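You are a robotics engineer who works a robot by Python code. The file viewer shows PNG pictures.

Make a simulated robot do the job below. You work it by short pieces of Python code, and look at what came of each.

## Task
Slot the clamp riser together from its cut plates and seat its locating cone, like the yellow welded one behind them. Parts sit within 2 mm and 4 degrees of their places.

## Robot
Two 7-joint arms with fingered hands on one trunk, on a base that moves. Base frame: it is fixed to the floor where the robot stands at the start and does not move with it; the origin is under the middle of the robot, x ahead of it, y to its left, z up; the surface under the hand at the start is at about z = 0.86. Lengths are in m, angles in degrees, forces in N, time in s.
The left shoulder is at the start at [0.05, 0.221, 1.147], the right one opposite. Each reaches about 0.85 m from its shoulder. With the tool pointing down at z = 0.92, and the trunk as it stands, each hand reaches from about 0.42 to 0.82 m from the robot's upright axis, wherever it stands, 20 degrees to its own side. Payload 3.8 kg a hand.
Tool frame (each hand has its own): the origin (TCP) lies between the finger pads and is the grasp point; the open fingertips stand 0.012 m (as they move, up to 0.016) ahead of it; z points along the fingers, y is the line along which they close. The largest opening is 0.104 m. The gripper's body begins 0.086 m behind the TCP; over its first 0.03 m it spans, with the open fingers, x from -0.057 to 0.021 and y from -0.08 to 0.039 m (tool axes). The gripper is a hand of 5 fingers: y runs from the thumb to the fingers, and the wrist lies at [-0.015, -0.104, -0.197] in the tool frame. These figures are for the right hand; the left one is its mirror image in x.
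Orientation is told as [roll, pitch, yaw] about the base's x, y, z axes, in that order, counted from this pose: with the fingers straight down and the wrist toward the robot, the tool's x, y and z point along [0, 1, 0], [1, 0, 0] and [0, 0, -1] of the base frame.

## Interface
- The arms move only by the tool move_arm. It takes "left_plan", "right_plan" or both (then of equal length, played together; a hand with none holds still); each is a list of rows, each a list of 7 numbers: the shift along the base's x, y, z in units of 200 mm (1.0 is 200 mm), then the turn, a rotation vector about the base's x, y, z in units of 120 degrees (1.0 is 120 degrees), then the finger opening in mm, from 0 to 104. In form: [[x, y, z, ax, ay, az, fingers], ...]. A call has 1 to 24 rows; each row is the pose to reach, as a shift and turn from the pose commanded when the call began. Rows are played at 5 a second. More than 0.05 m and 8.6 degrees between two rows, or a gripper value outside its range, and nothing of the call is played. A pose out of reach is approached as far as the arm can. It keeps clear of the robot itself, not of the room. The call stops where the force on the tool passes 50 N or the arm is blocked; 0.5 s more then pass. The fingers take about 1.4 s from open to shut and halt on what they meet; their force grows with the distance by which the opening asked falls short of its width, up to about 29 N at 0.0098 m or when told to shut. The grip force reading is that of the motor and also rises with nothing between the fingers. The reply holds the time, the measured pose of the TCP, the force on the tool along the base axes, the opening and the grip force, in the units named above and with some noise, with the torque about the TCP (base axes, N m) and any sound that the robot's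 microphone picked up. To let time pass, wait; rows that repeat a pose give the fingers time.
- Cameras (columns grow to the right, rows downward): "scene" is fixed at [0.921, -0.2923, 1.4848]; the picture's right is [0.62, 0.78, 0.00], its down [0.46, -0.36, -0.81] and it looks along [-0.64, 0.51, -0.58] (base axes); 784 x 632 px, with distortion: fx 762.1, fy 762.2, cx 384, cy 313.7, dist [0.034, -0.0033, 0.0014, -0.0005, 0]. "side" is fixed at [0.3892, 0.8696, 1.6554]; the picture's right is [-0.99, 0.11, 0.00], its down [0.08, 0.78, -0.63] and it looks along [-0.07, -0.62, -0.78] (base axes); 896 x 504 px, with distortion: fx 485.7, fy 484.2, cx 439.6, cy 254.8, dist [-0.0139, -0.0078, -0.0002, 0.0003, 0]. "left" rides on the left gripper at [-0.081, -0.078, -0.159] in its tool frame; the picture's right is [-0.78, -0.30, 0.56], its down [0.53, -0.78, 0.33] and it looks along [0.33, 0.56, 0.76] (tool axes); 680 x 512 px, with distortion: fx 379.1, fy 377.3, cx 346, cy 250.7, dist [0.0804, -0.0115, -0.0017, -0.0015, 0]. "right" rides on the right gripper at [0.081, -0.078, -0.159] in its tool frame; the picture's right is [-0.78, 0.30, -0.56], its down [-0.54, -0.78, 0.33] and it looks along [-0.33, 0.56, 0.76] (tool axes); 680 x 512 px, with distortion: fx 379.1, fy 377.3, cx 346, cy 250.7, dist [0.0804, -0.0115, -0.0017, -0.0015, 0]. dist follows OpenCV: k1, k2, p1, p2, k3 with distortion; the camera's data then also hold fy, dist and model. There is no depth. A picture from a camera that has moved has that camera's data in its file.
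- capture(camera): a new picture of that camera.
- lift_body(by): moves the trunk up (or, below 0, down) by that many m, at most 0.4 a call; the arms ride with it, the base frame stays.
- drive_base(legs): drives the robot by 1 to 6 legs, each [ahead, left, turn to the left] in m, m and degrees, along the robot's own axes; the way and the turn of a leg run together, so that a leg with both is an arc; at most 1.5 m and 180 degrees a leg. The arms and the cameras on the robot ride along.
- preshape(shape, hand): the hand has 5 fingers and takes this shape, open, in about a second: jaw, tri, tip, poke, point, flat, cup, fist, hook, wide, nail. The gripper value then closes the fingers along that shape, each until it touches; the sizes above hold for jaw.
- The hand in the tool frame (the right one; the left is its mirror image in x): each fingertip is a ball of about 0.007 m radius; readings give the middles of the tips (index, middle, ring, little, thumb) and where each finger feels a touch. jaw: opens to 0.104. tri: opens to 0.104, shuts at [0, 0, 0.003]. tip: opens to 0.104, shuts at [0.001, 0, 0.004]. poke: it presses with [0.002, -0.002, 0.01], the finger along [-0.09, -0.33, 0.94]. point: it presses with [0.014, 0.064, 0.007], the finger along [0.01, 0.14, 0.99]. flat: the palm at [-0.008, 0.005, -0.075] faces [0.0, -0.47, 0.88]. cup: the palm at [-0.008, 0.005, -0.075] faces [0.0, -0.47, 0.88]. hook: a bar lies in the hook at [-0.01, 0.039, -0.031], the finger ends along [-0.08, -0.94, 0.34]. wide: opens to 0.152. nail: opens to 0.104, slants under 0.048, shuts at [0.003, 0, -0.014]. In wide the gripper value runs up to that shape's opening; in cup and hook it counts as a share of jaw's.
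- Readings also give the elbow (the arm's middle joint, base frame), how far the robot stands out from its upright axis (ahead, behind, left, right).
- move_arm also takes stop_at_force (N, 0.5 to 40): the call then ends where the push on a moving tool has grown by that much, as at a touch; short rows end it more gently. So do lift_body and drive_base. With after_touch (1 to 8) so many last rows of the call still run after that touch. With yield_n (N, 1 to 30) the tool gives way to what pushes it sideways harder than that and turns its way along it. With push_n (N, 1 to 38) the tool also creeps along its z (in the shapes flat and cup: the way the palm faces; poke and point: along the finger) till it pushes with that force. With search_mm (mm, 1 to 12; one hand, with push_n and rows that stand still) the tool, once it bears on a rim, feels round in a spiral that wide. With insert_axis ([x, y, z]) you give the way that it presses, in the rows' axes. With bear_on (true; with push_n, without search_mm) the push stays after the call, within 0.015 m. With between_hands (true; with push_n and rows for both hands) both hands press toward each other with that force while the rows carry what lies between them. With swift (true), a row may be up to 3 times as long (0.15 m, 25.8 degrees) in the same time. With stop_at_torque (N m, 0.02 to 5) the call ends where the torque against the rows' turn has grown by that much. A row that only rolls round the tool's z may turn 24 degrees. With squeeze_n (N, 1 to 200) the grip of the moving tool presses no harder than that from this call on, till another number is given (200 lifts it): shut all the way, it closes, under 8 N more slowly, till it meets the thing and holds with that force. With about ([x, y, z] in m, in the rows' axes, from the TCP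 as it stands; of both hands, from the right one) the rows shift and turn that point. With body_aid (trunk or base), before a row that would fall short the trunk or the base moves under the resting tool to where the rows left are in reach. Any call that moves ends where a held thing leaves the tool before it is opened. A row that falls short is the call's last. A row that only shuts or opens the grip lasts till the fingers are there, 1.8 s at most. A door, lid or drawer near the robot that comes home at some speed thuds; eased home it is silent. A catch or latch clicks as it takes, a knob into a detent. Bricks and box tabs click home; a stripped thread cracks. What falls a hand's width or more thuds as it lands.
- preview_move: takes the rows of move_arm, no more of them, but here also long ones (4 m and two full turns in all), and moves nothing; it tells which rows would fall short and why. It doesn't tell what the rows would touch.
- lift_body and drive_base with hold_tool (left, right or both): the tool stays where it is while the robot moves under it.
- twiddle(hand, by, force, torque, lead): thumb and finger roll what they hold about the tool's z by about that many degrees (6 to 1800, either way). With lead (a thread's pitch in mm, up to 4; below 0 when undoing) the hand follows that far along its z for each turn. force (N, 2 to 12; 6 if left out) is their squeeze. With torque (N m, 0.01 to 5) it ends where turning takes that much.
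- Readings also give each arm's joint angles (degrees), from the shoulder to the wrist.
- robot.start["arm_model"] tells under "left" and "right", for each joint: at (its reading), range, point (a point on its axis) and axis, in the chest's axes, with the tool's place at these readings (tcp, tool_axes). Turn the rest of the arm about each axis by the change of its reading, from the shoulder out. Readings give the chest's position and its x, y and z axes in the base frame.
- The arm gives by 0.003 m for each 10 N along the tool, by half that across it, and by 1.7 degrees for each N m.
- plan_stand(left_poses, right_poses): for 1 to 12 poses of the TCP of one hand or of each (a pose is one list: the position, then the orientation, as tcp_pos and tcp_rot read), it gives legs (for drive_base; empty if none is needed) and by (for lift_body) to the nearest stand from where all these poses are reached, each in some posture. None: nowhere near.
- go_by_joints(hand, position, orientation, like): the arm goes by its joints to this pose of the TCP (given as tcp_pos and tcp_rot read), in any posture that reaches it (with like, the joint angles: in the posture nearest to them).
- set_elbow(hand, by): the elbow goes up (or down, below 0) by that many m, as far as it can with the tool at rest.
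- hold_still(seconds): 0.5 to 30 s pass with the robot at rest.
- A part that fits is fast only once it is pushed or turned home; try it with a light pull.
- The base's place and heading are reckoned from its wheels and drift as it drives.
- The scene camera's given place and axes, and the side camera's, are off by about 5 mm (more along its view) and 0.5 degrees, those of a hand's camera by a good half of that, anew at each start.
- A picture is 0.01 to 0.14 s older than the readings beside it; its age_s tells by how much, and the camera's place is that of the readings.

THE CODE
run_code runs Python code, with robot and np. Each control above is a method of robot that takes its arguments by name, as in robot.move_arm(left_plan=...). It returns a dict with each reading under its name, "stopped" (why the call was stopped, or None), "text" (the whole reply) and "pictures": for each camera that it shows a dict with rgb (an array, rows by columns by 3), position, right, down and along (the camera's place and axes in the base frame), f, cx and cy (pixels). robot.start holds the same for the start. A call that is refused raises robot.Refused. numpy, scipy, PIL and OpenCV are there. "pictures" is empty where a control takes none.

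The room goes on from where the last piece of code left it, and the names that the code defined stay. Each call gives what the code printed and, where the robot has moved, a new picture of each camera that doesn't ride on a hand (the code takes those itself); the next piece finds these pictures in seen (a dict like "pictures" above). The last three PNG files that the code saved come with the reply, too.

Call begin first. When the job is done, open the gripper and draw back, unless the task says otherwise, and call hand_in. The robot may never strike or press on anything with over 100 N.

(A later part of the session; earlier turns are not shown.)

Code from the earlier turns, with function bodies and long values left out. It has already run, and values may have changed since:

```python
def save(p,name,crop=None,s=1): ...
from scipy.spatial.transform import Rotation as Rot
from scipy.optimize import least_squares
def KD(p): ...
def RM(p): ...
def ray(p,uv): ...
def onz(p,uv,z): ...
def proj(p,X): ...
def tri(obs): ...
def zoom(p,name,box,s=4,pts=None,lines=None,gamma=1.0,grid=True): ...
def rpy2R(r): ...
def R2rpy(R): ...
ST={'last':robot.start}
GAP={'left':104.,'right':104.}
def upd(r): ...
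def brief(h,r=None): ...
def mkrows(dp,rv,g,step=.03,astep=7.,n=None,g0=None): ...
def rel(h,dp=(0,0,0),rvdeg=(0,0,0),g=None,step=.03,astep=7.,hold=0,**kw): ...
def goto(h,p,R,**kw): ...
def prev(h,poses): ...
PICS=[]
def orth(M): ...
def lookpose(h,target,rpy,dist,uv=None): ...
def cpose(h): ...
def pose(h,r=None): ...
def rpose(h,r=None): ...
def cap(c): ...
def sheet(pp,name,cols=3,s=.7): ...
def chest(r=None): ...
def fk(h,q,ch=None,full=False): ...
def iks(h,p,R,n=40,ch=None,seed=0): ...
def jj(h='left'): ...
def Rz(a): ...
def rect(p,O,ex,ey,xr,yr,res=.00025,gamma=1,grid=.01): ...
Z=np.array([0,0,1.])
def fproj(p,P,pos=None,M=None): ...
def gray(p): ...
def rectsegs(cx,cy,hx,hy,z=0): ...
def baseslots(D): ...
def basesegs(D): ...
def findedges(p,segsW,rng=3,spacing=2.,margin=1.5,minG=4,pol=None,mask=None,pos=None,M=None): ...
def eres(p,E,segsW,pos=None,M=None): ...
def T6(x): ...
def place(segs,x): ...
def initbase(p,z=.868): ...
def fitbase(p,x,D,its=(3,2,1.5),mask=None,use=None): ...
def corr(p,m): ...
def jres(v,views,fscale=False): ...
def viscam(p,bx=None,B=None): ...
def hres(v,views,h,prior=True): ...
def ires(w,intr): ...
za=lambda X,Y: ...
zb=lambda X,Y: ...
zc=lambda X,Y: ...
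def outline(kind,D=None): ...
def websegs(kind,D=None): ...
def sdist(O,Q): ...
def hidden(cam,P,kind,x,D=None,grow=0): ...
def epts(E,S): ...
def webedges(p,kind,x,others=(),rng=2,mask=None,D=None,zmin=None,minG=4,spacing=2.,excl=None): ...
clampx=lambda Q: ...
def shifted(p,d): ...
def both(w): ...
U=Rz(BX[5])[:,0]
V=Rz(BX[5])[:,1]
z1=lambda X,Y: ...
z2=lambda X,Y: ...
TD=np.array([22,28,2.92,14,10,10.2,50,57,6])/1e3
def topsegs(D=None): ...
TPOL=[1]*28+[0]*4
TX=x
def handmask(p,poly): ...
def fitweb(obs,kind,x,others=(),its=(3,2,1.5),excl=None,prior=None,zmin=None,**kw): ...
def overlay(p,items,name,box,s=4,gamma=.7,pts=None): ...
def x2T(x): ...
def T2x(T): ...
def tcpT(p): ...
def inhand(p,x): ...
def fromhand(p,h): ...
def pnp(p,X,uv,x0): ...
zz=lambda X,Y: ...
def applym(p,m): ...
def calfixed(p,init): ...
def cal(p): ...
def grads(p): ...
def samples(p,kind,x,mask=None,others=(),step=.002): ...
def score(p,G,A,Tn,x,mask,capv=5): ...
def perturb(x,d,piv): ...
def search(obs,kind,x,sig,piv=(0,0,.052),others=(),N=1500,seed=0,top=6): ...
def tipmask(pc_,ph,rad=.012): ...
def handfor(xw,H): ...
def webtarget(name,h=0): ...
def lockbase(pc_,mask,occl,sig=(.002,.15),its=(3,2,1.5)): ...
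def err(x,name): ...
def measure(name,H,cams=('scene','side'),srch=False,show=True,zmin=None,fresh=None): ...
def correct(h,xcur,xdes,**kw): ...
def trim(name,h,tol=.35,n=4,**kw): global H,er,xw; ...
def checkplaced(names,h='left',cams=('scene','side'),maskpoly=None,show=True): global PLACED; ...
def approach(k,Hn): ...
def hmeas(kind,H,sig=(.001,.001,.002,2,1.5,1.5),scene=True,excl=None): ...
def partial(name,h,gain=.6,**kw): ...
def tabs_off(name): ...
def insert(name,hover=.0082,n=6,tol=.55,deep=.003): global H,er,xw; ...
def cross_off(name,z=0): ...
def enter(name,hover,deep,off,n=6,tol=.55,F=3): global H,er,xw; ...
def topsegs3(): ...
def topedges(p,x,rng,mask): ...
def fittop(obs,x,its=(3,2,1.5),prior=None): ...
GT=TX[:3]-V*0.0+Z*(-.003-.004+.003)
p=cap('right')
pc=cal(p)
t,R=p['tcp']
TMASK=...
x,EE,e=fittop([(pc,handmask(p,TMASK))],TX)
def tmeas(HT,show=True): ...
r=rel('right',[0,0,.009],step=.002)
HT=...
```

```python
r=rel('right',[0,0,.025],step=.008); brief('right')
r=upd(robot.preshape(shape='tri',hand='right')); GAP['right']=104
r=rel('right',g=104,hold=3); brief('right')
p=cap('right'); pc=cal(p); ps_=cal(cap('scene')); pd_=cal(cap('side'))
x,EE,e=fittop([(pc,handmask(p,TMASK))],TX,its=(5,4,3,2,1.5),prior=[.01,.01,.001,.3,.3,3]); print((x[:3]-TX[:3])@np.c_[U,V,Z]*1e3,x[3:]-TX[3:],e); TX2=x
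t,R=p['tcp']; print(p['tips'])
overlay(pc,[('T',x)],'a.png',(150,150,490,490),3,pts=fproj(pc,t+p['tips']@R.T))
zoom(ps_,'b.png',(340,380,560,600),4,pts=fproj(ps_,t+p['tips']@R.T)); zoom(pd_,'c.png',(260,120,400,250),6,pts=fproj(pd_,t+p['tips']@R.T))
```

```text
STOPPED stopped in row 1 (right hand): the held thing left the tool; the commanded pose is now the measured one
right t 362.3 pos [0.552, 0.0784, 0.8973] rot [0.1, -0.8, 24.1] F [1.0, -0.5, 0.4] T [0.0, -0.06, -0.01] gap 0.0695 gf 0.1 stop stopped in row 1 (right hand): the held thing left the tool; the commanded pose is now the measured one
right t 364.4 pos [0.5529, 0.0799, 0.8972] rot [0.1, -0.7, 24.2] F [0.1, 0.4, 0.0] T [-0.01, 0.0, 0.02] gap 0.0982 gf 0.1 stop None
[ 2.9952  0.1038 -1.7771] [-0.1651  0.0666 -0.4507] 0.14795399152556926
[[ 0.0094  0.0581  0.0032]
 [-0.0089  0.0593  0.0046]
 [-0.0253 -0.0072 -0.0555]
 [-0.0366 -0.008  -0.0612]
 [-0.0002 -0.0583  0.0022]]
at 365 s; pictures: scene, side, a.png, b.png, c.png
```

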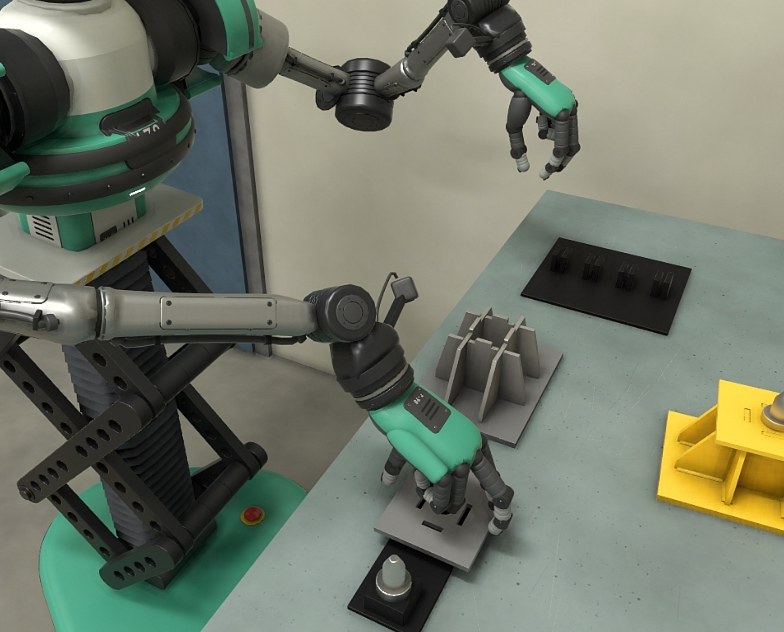

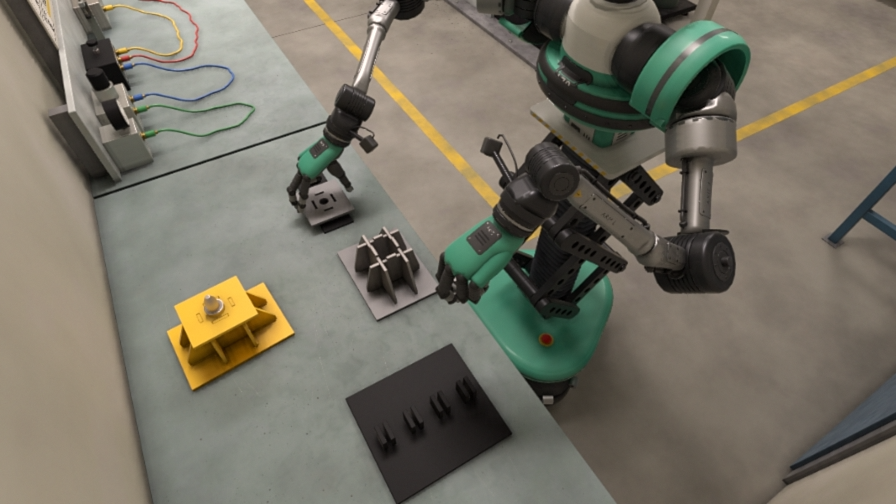

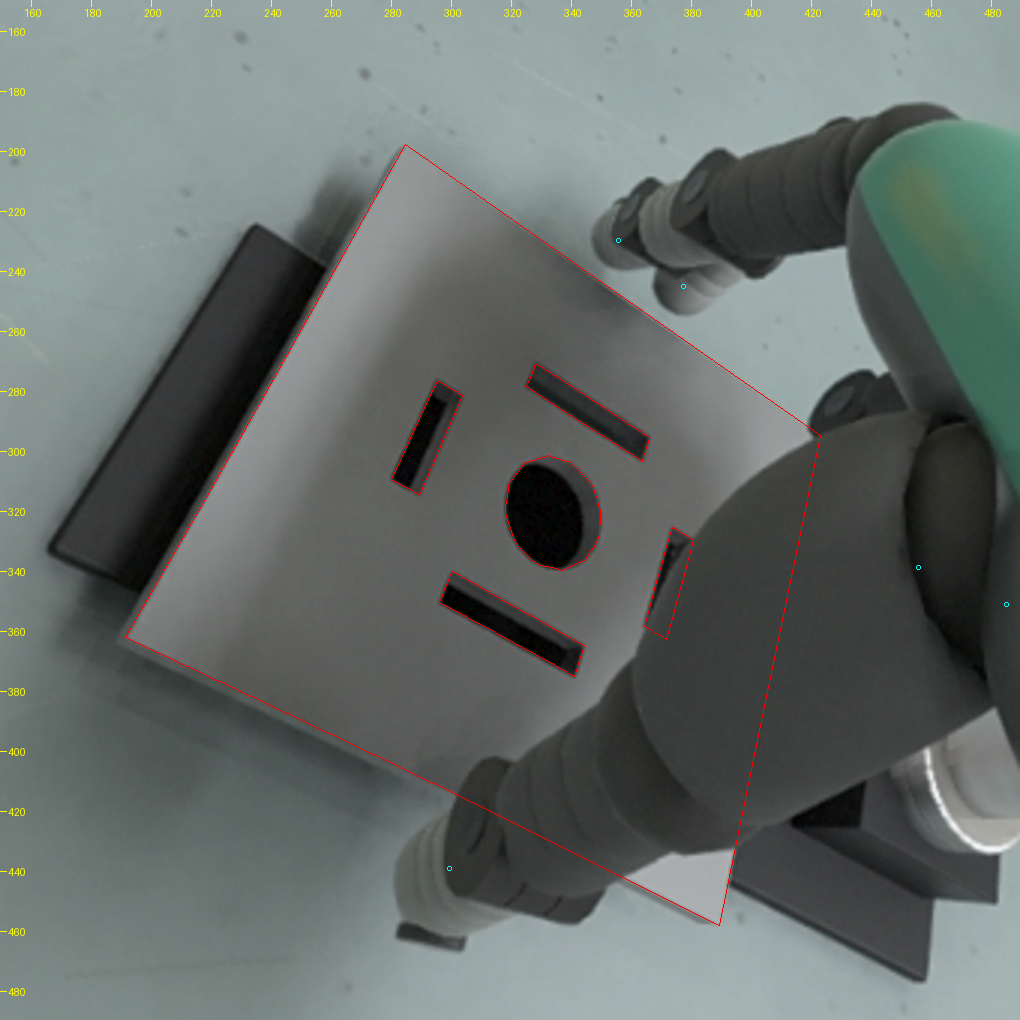

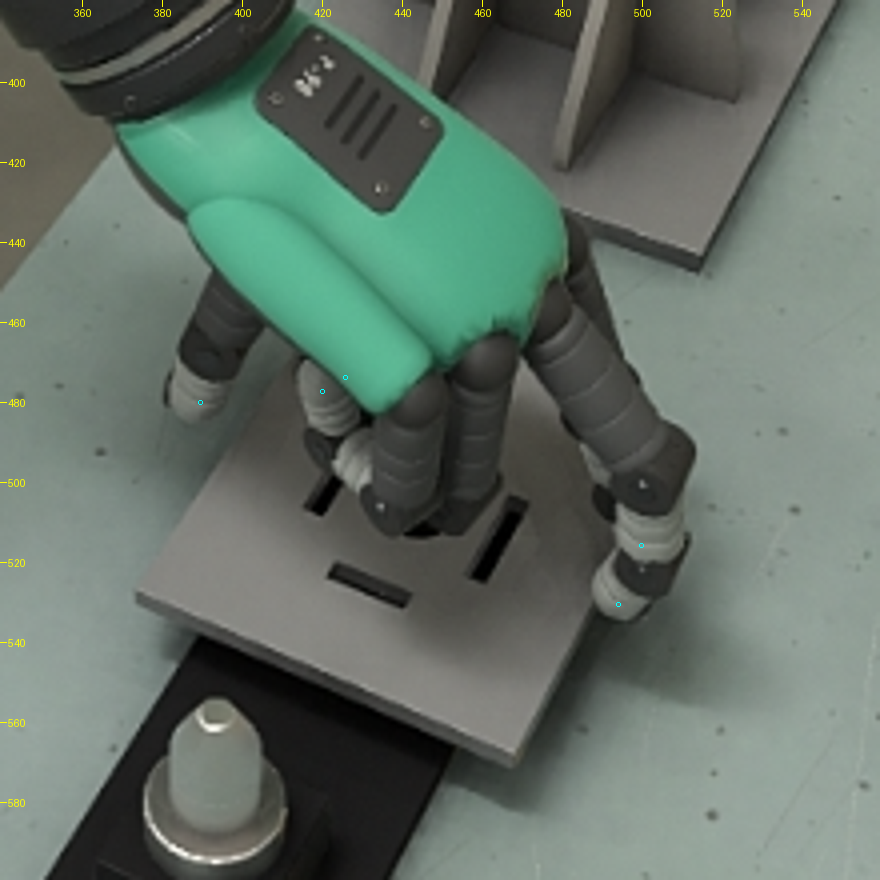

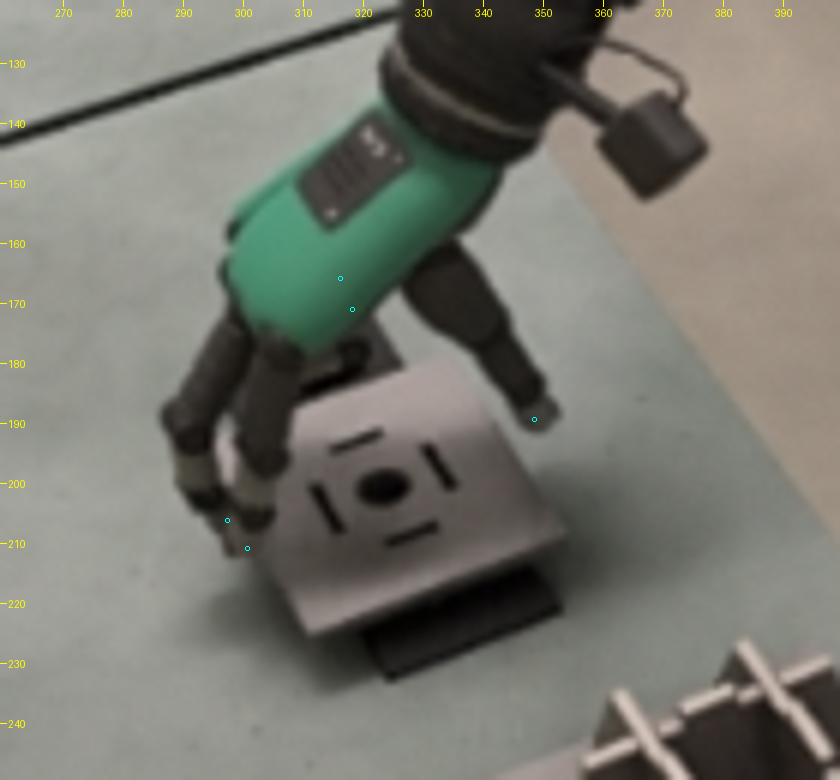

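```python
r=rel('right',g=104,hold=4); print(r['right_finger_gap'],np.round(np.array(r['right_fingertips'])*1e3,1).tolist())
r=goto('right',TX2[:3]+Z*.013-U*.0005,[0,0,TX2[5]]); 
HT=np.array([0,0,-.013,0,0,-90.]); HT=tmeas(HT)
r=rel('right',-U*HT[1]*.7+V*HT[0]*.7+Z*(-.009+HT[2]),step=.002,stop_at_force=6); brief('right'); print(r.get('right_touch'))
HT=tmeas(np.array([0,0,.009,0,0,-90.]) if not r['stopped'] else inhand(cap('right'),TX2))
zoom(cap('scene'),'b.png',(340,400,560,600),4)
```

```text
0.0982 [[9.4, 58.1, 3.2], [-8.9, 59.3, 4.6], [-25.3, -7.2, -55.5], [-36.6, -8.0, -61.2], [-0.2, -58.3, 2.2]]
t 367.2 [  0.27   0.77 -12.6    0.26  -0.05 -89.68] 0.29 399 F [0.16, -0.24, -0.16] gf 0.1 [[9.4, 58.1, 3.2], [-8.9, 59.3, 4.6], [-25.3, -7.2, -55.5], [-0.2, -58.3, 2.2]]
right t 369.9 pos [0.555, 0.0808, 0.8789] rot [0.3, -0.1, 23.7] F [1.2, 0.5, 0.9] T [0.02, -0.04, -0.01] gap 0.0966 gf 0.1 stop None
[[0.0085, 0.0518, -0.0072], None, None, None, None]
t 370.6 [  0.22  -0.05   8.46  -0.41   0.03 -89.77] 0.18 391 F [1.61, 0.31, 1.33] gf 0.0 [[8.0, 59.2, 3.3], [-8.9, 59.3, 4.6], [-25.3, -7.2, -55.5], [-0.2, -58.3, 2.2]]
at 372 s; pictures: scene, side, h.png, b.png
```

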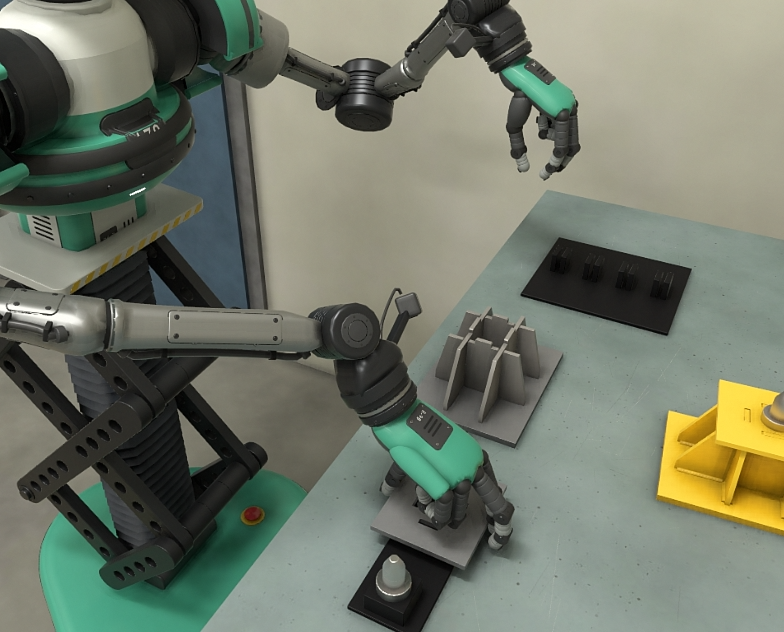

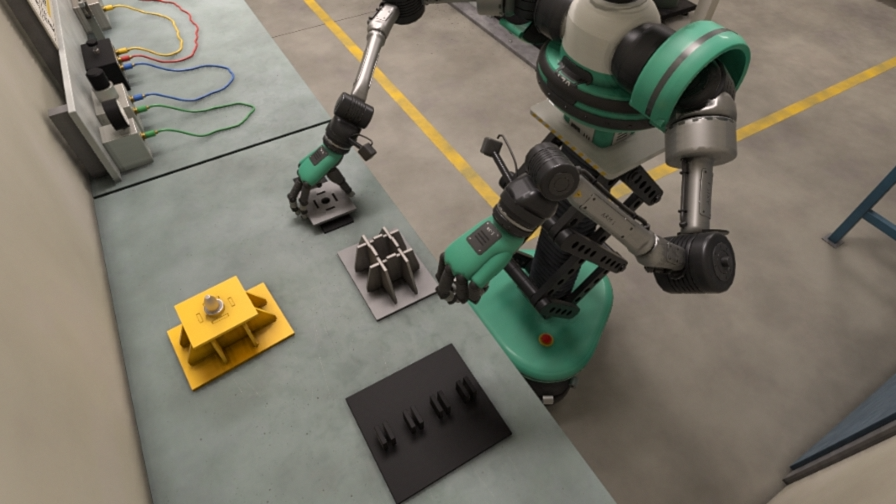

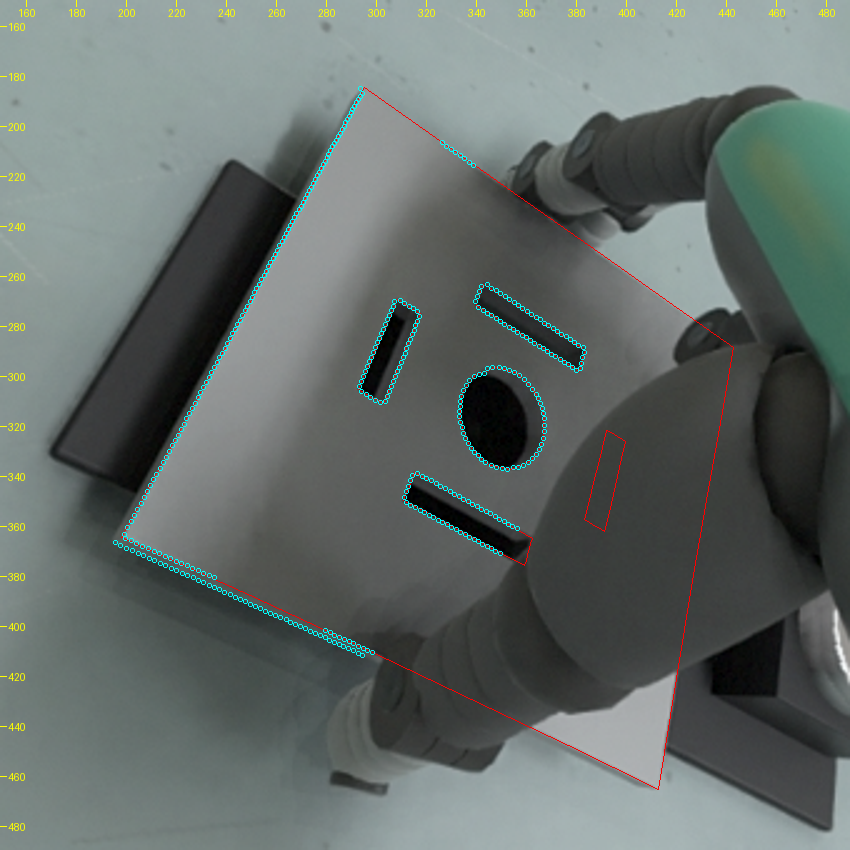

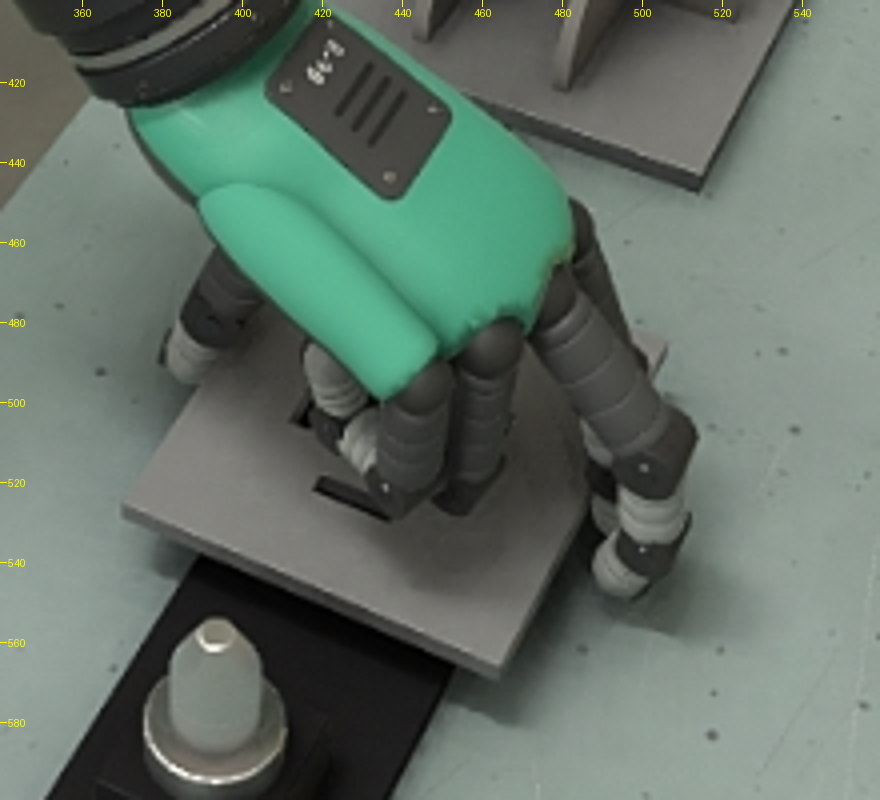

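```python
HT=tmeas(HT); p=PICS[-1]; print(ST['last'].get('right_touch')); brief('right')
ps_=cal(cap('scene')); print((fromhand(p,HT)[:3]-TX[:3])@np.c_[U,V,Z]*1e3,(p['tcp'][0]-TX[:3])@np.c_[U,V,Z]*1e3)
t,R=p['tcp']; overlay(ps_,[('T',fromhand(p,HT))],'b.png',(340,400,560,600),4,pts=fproj(ps_,t+p['tips']@R.T))
```

```text
t 372.2 [ -0.21   3.52   7.36   0.02   1.51 -89.91] 0.21 286 F [1.12, 0.24, 1.04] gf 0.0 [[8.3, 52.1, 5.6], [-8.9, 59.3, 4.6], [-25.3, -7.2, -55.5], [-0.1, -62.1, -0.2]]
[[0.0086, 0.046, -0.0072], None, None, None, [-0.0004, -0.054, -0.0072]]
right t 372.2 pos [0.5549, 0.0808, 0.8793] rot [0.3, -0.1, 23.6] F [0.6, 0.3, 1.9] T [0.05, -0.03, 0.03] gap 0.0963 gf 0.0 stop None
[-2.1924  0.8617 -1.1475] [ 1.3578  1.0677 -8.4895]
at 374 s; pictures: scene, side, h.png, b.png
```

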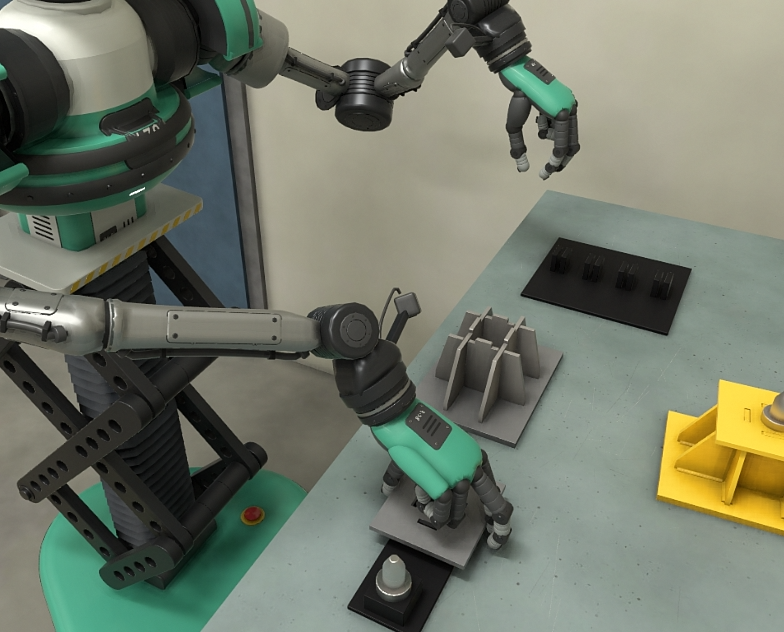

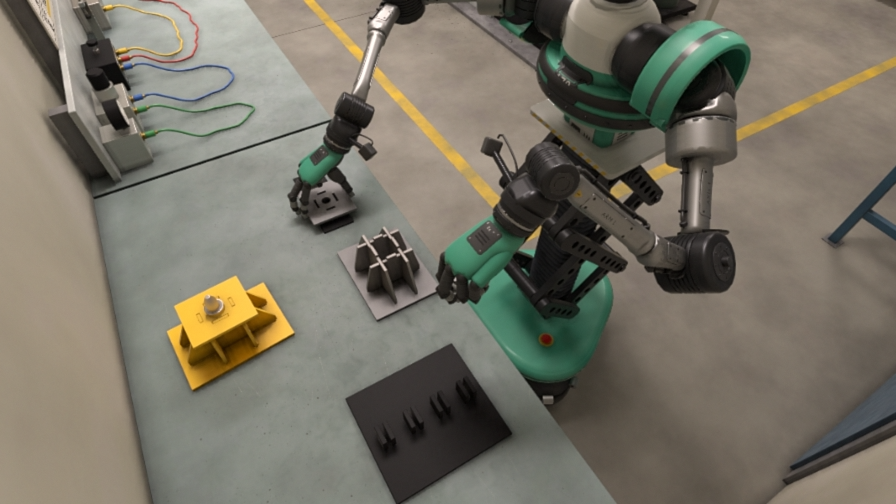

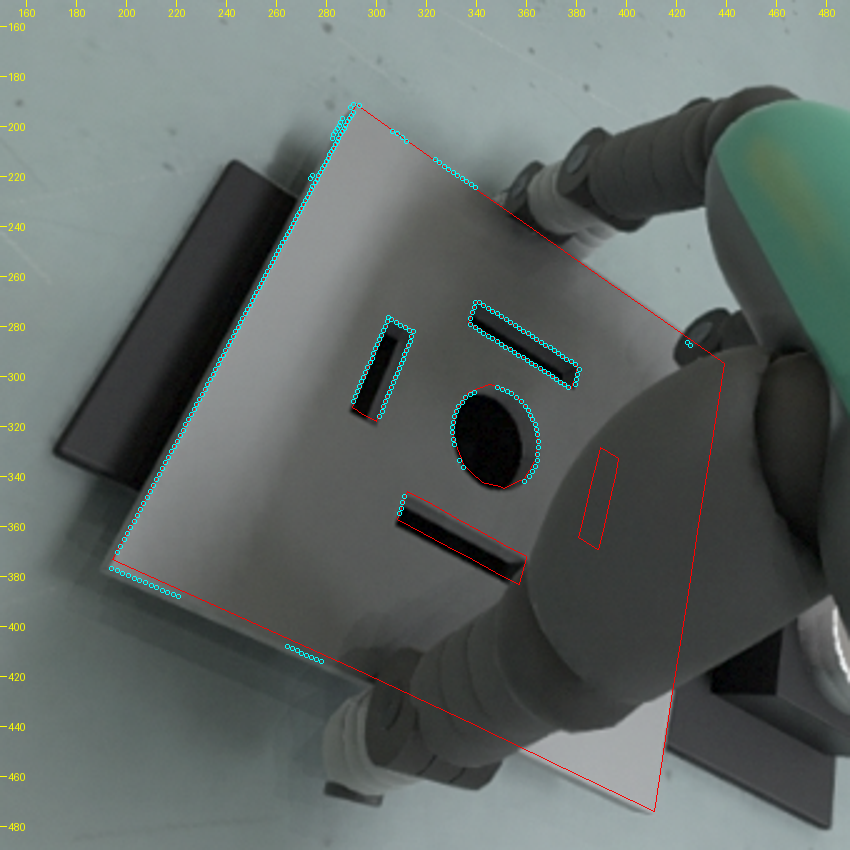

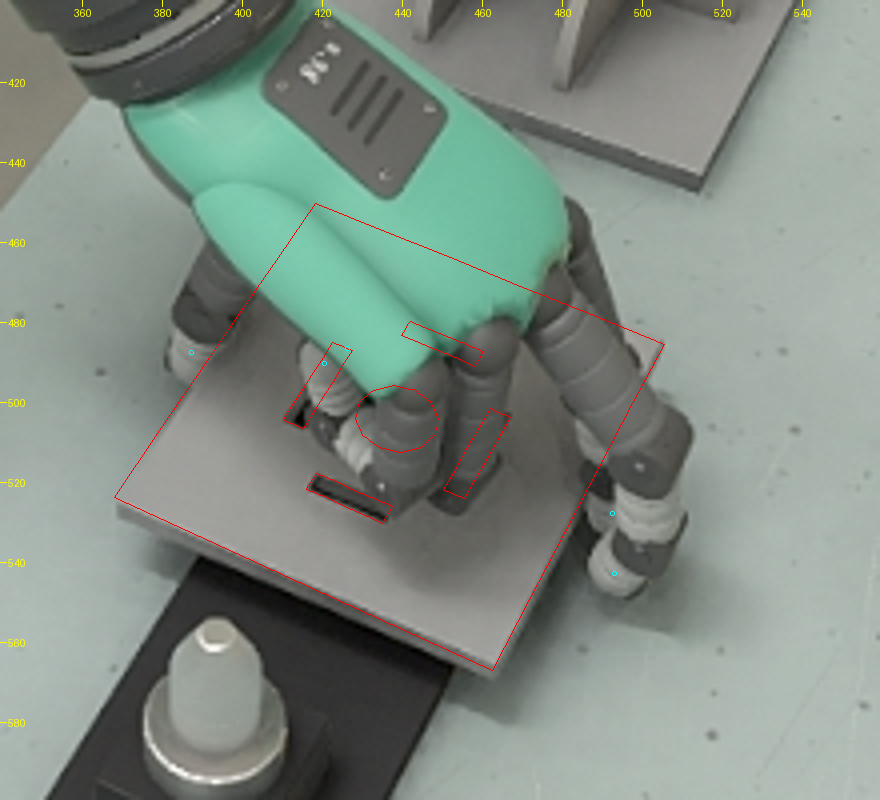

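```python
r=rel('right',g=85,hold=3); brief('right'); print(r.get('right_touch'))
def tsearch(HT):
    p=cap('right'); pc=cal(p); m=handmask(p,TMASK); best=None
    for dy in(-.004,-.002,0,.002,.004):
        for dz in(-.005,0,.003):
            try: x,EE,e=fittop([(pc,m)],fromhand(p,HT+[0,dy,dz,0,0,0]),its=(4,2,1.5))
            except Exception: continue
            rs=np.abs(eres(pc,EE[0],place(topsegs3(),x))); sc=(rs<.4).sum()
            if best is None or sc>best[0]: best=(sc,x,EE,e)
    sc,x,EE,e=best; Hn=inhand(p,x)
    print('t',p['rd']['t'],np.round(Hn*[1e3,1e3,1e3,1,1,1],2),round(e,2),sc,'F',p['rd'].get('right_mean force'),'gf',p['rd']['right_gripper_force'],np.round(p['tips'][[0,1,4]]*1e3,1).tolist(),p['rd'].get('right_touch'))
    overlay(pc,[('T',x)],'h.png',(150,150,490,490),2.5,pts=EE[0][:,2:4]); return Hn
HT=tsearch(np.array([0,.002,.008,0,0,-90.]))
r=rel('right',[0,0,.007],step=.002); brief('right')
HT=tsearch(HT)
```

```text
right t 377.2 pos [0.5537, 0.0782, 0.8801] rot [0.3, 0.3, 23.5] F [-1.2, -1.3, 2.4] T [-0.07, 0.21, -0.01] gap 0.0919 gf 20.6 stop None
[[0.0096, 0.0488, -0.0067], [-0.0078, 0.0496, -0.0013], None, None, [0.0003, -0.0505, -0.0051]]
t 377.7 [  0.21   1.53   7.67   0.32  -1.03 -89.13] 0.13 298 F [-1.21, -1.08, 2.57] gf 20.3 [[9.9, 53.7, 3.2], [-7.2, 51.1, 4.0], [-0.4, -57.6, 1.6]] [[0.0087, 0.049, -0.0074], [-0.0088, 0.0494, -0.001], None, None, [0.0001, -0.0506, -0.0058]]
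right t 379.0 pos [0.5544, 0.0793, 0.8835] rot [0.4, 0.1, 23.7] F [-0.9, -0.3, -2.5] T [-0.06, 0.06, 0.03] gap 0.0918 gf 21.0 stop None
t 379.6 [  0.1    1.52   4.69  -0.6   -4.34 -89.31] 0.21 287 F [-0.24, -0.06, -2.51] gf 19.5 [[9.3, 53.5, 4.1], [-9.3, 50.1, 4.1], [-0.6, -57.2, 2.7]] [[0.0088, 0.0489, -0.0039], [-0.0093, 0.0495, -0.0023], None, None, [0.0, -0.0506, 0.0003]]
at 380 s; pictures: scene, side, h.png
```

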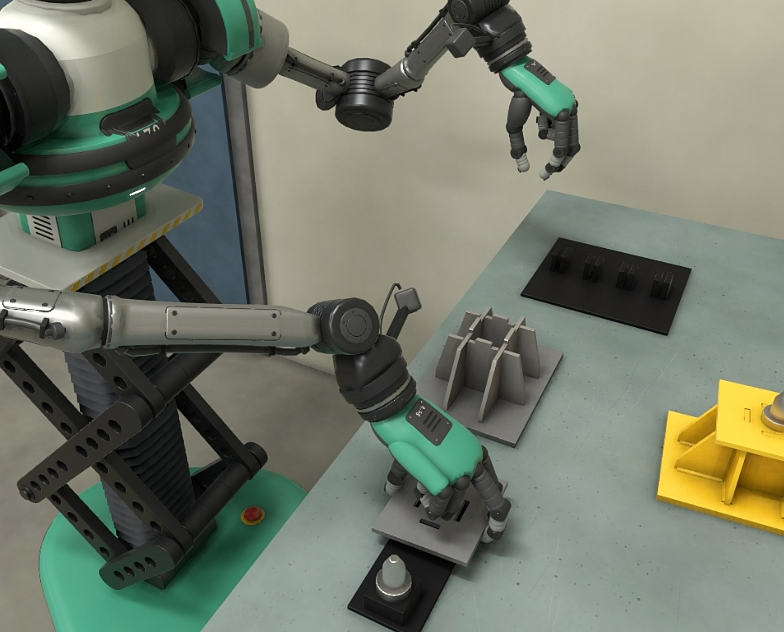

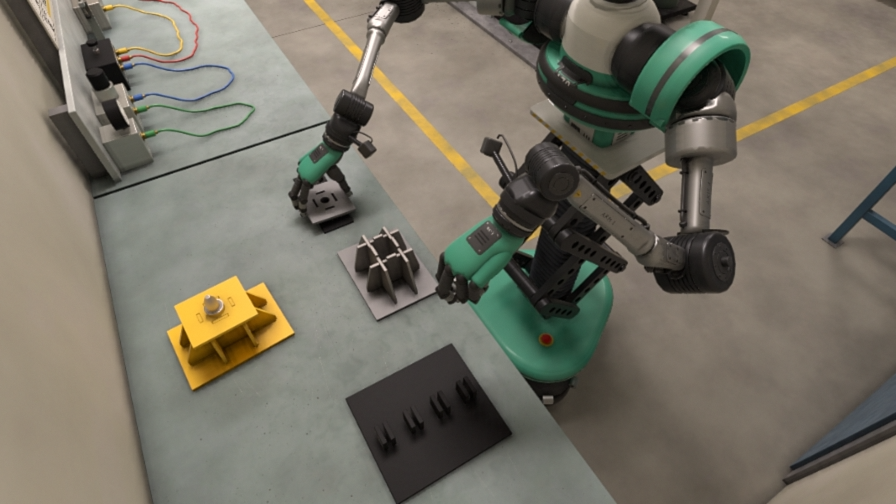

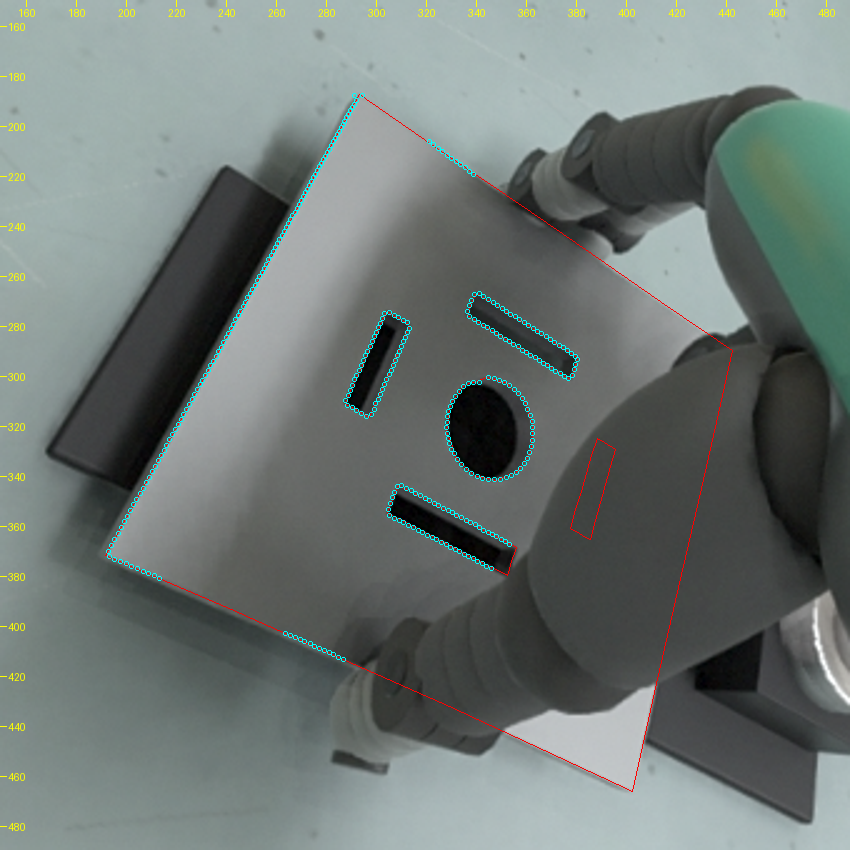

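```python
def rrel(h,dp=(0,0,0),rv=(0,0,0),**kw):
    "rel that carries on after a 'left the tool' stop"
    t0,R0_=pose(h); tg=t0+np.array(dp,float); Rg=Rot.from_rotvec(np.radians(np.array(rv,float))).as_matrix()@R0_
    r=rel(h,dp,rv,**kw)
    for i in range(3):
        if r['stopped'] and 'left the tool' in r['stopped']: r=goto(h,tg,Rg,**kw)
        else: break
    return r
r=rel('right',[0,0,-.004],step=.002); brief('right')
r=rrel('right',g=104,hold=3); brief('right'); print(r.get('right_touch'))
HT=tsearch(HT+[0,0,.003,0,3,0])
p=PICS[-1]; xT=fromhand(p,HT); print((xT[:3]-TX[:3])@np.c_[U,V,Z]*1e3,xT[3:])
```

```text
right t 380.5 pos [0.5536, 0.0777, 0.8829] rot [0.3, 0.3, 23.6] F [-0.9, -0.3, 2.3] T [-0.06, 0.22, 0.02] gap 0.0909 gf 19.6 stop None
right t 382.4 pos [0.5523, 0.0789, 0.8813] rot [0.2, 0.0, 23.6] F [0.4, 0.6, 1.7] T [-0.03, 0.03, -0.06] gap 0.1026 gf 0.1 stop None
[[0.0089, 0.0495, -0.0051], None, None, None, [0.0004, -0.0505, -0.0036]]
t 383.0 [ -0.17   1.71   5.12  -0.52   0.05 -89.32] 0.21 284 F [0.4, 0.09, 1.18] gf 0.2 [[9.2, 58.3, 3.1], [-9.4, 58.7, 4.3], [0.5, -59.3, 1.4]] [[0.0092, 0.0492, -0.0038], None, None, None, [0.0017, -0.0512, -0.0039]]
[ 0.6547 -1.3671 -0.717 ] [-0.3737  0.0117 24.244 ]
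at 383 s; pictures: scene, side, h.png
```

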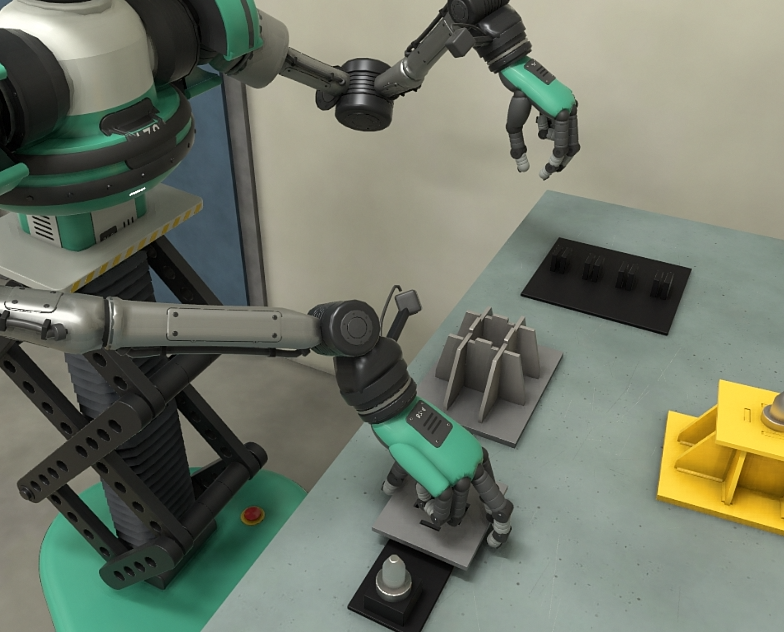

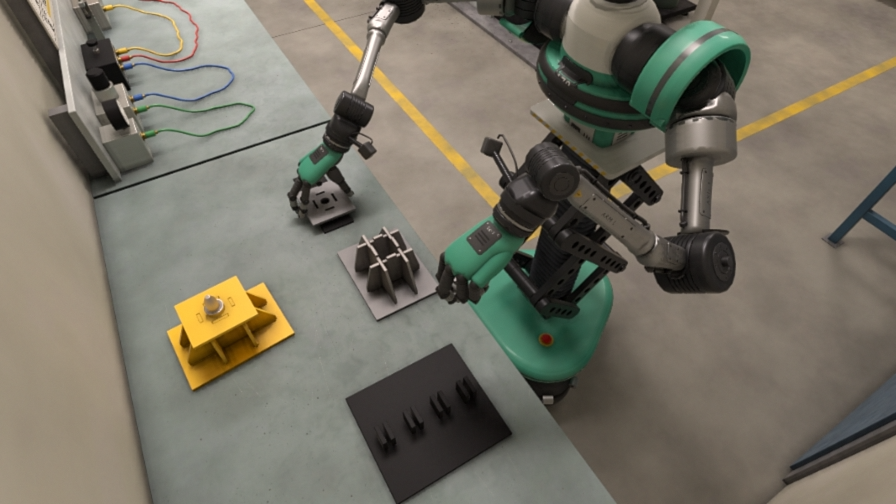

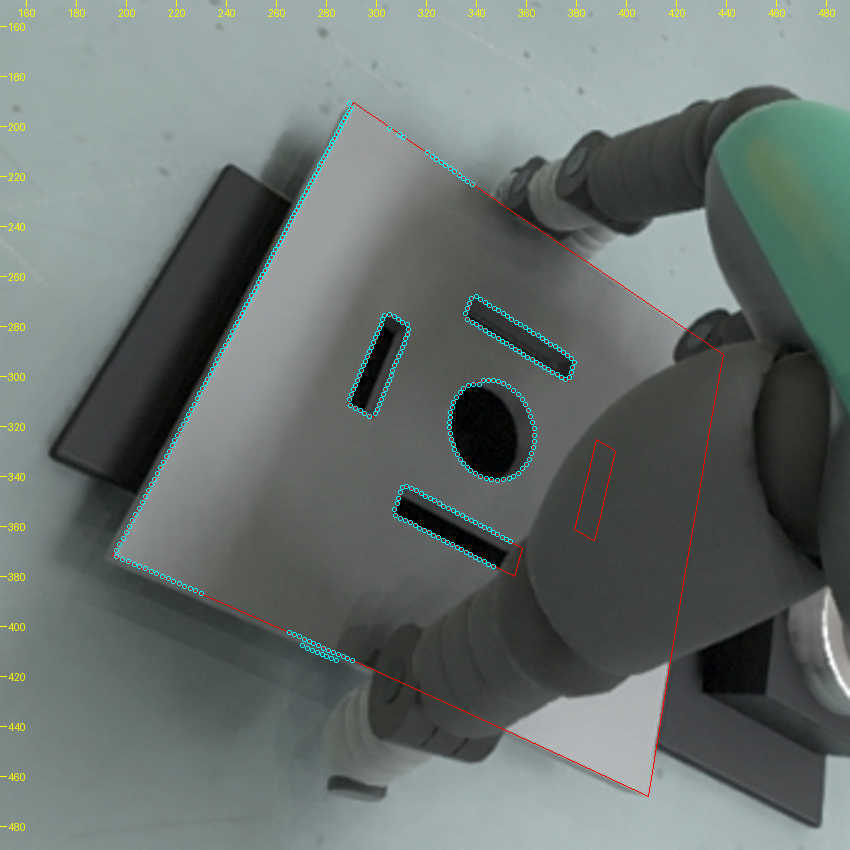

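```python
r=rrel('right',Z*(-.004)-U*.0005,V*(-5.0),step=.001,astep=1.2,stop_at_force=7); brief('right'); print(r.get('right_touch'))
HT=tsearch(HT+[0,0,.004,0,5,0])
r=rel('right',g=70,hold=3); brief('right'); print(r.get('right_touch'))
HT=tsearch(HT)
zoom(cap('scene'),'b.png',(340,400,560,600),4)
```

```text
right t 384.5 pos [0.553, 0.0776, 0.8781] rot [0.1, -5.0, 23.8] F [-0.5, -0.4, 1.0] T [-0.01, 0.07, 0.02] gap 0.0985 gf 0.2 stop None
[[0.0093, 0.0493, -0.0039], None, None, None, [0.0008, -0.0488, -0.0119]]
t 385.0 [  0.24   0.42   8.41   0.13   5.07 -89.29] 0.15 394 F [-0.18, -0.53, 2.75] gf 0.0 [[9.0, 57.4, 2.9], [-9.4, 58.7, 4.3], [-0.2, -59.7, 1.0]] [[0.0095, 0.0495, -0.003], None, None, None, [0.001, -0.0501, -0.0116]]
right t 388.6 pos [0.5531, 0.0791, 0.8779] rot [0.2, -5.1, 23.7] F [-2.2, -2.1, 2.4] T [0.12, 0.0, 0.03] gap 0.0963 gf 29.2 stop None
[[0.009, 0.0527, -0.0025], [-0.0084, 0.0532, 0.003], None, None, [0.002, -0.0469, -0.0102]]
t 389.1 [  0.17  -2.72   8.4   -0.01   5.03 -89.31] 0.14 367 F [-1.71, -0.42, 1.8] gf 29.1 [[9.2, 59.2, 3.0], [-8.9, 55.7, 4.2], [-0.2, -52.9, 3.0]] [[0.0097, 0.053, -0.0028], [-0.0087, 0.0535, 0.0035], None, None, [0.0012, -0.047, -0.0098]]
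at 389 s; pictures: scene, side, h.png, b.png
```

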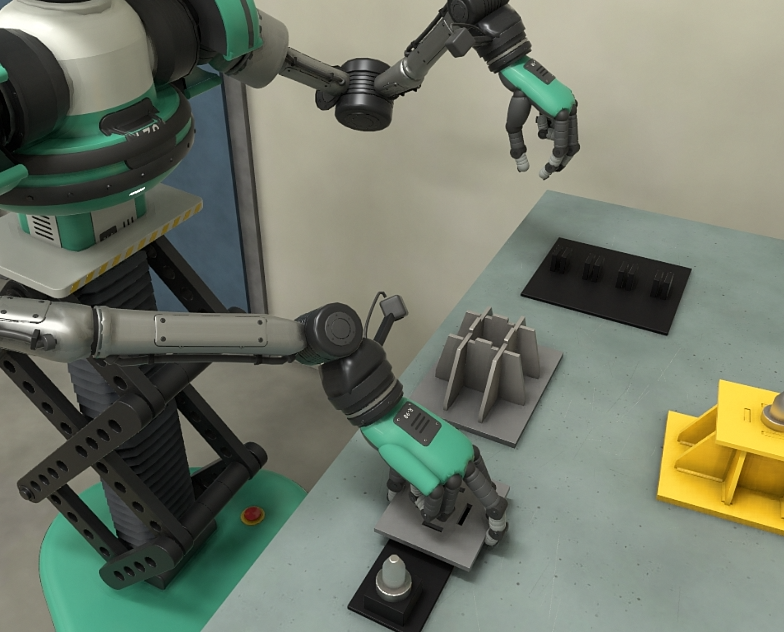

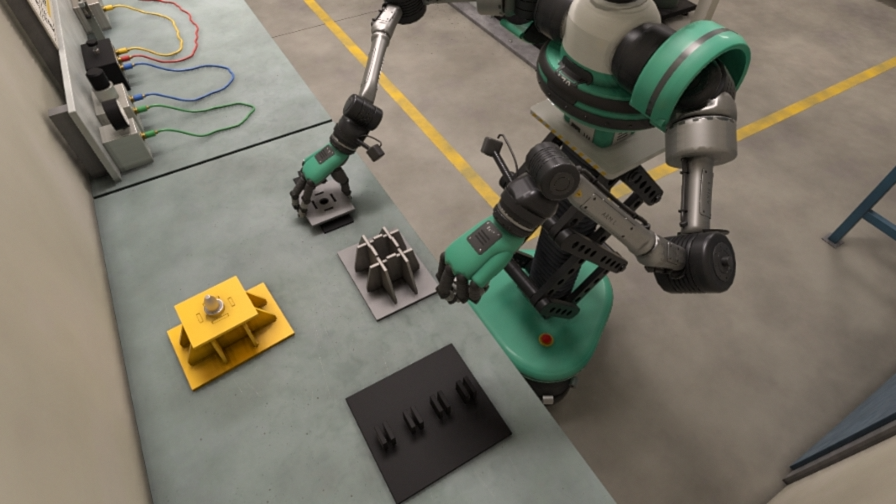

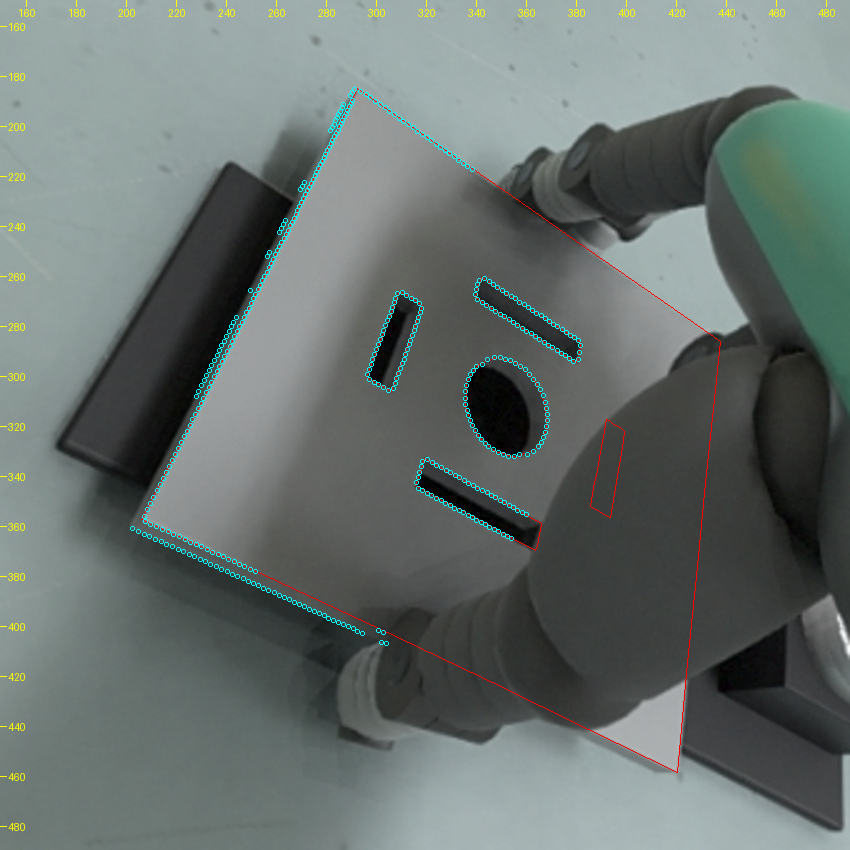

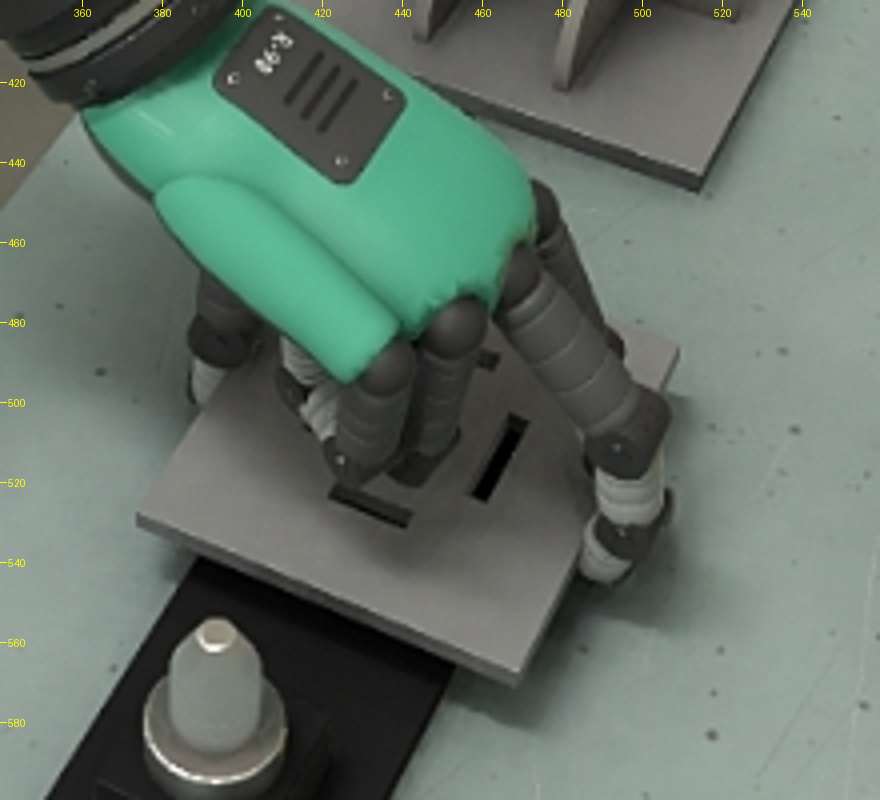

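```python
r=rel('right',[0,0,.008],step=.002); brief('right')
HT=tsearch(HT)
```

```text
right t 390.2 pos [0.554, 0.0773, 0.8846] rot [0.1, -4.9, 23.5] F [-1.1, 0.1, -4.5] T [0.04, 0.0, 0.0] gap 0.0963 gf 28.8 stop None
t 390.7 [  0.41  -3.11   7.23  -4.96   5.91 -89.74] 0.16 322 F [-0.11, -0.21, -4.15] gf 29.0 [[9.2, 59.2, 3.0], [-8.5, 57.1, 3.9], [0.1, -52.4, 2.9]] [[0.0093, 0.0532, -0.0001], [-0.0088, 0.0519, 0.0052], None, None, [0.001, -0.0461, -0.009]]
at 391 s; pictures: scene, side, h.png
```

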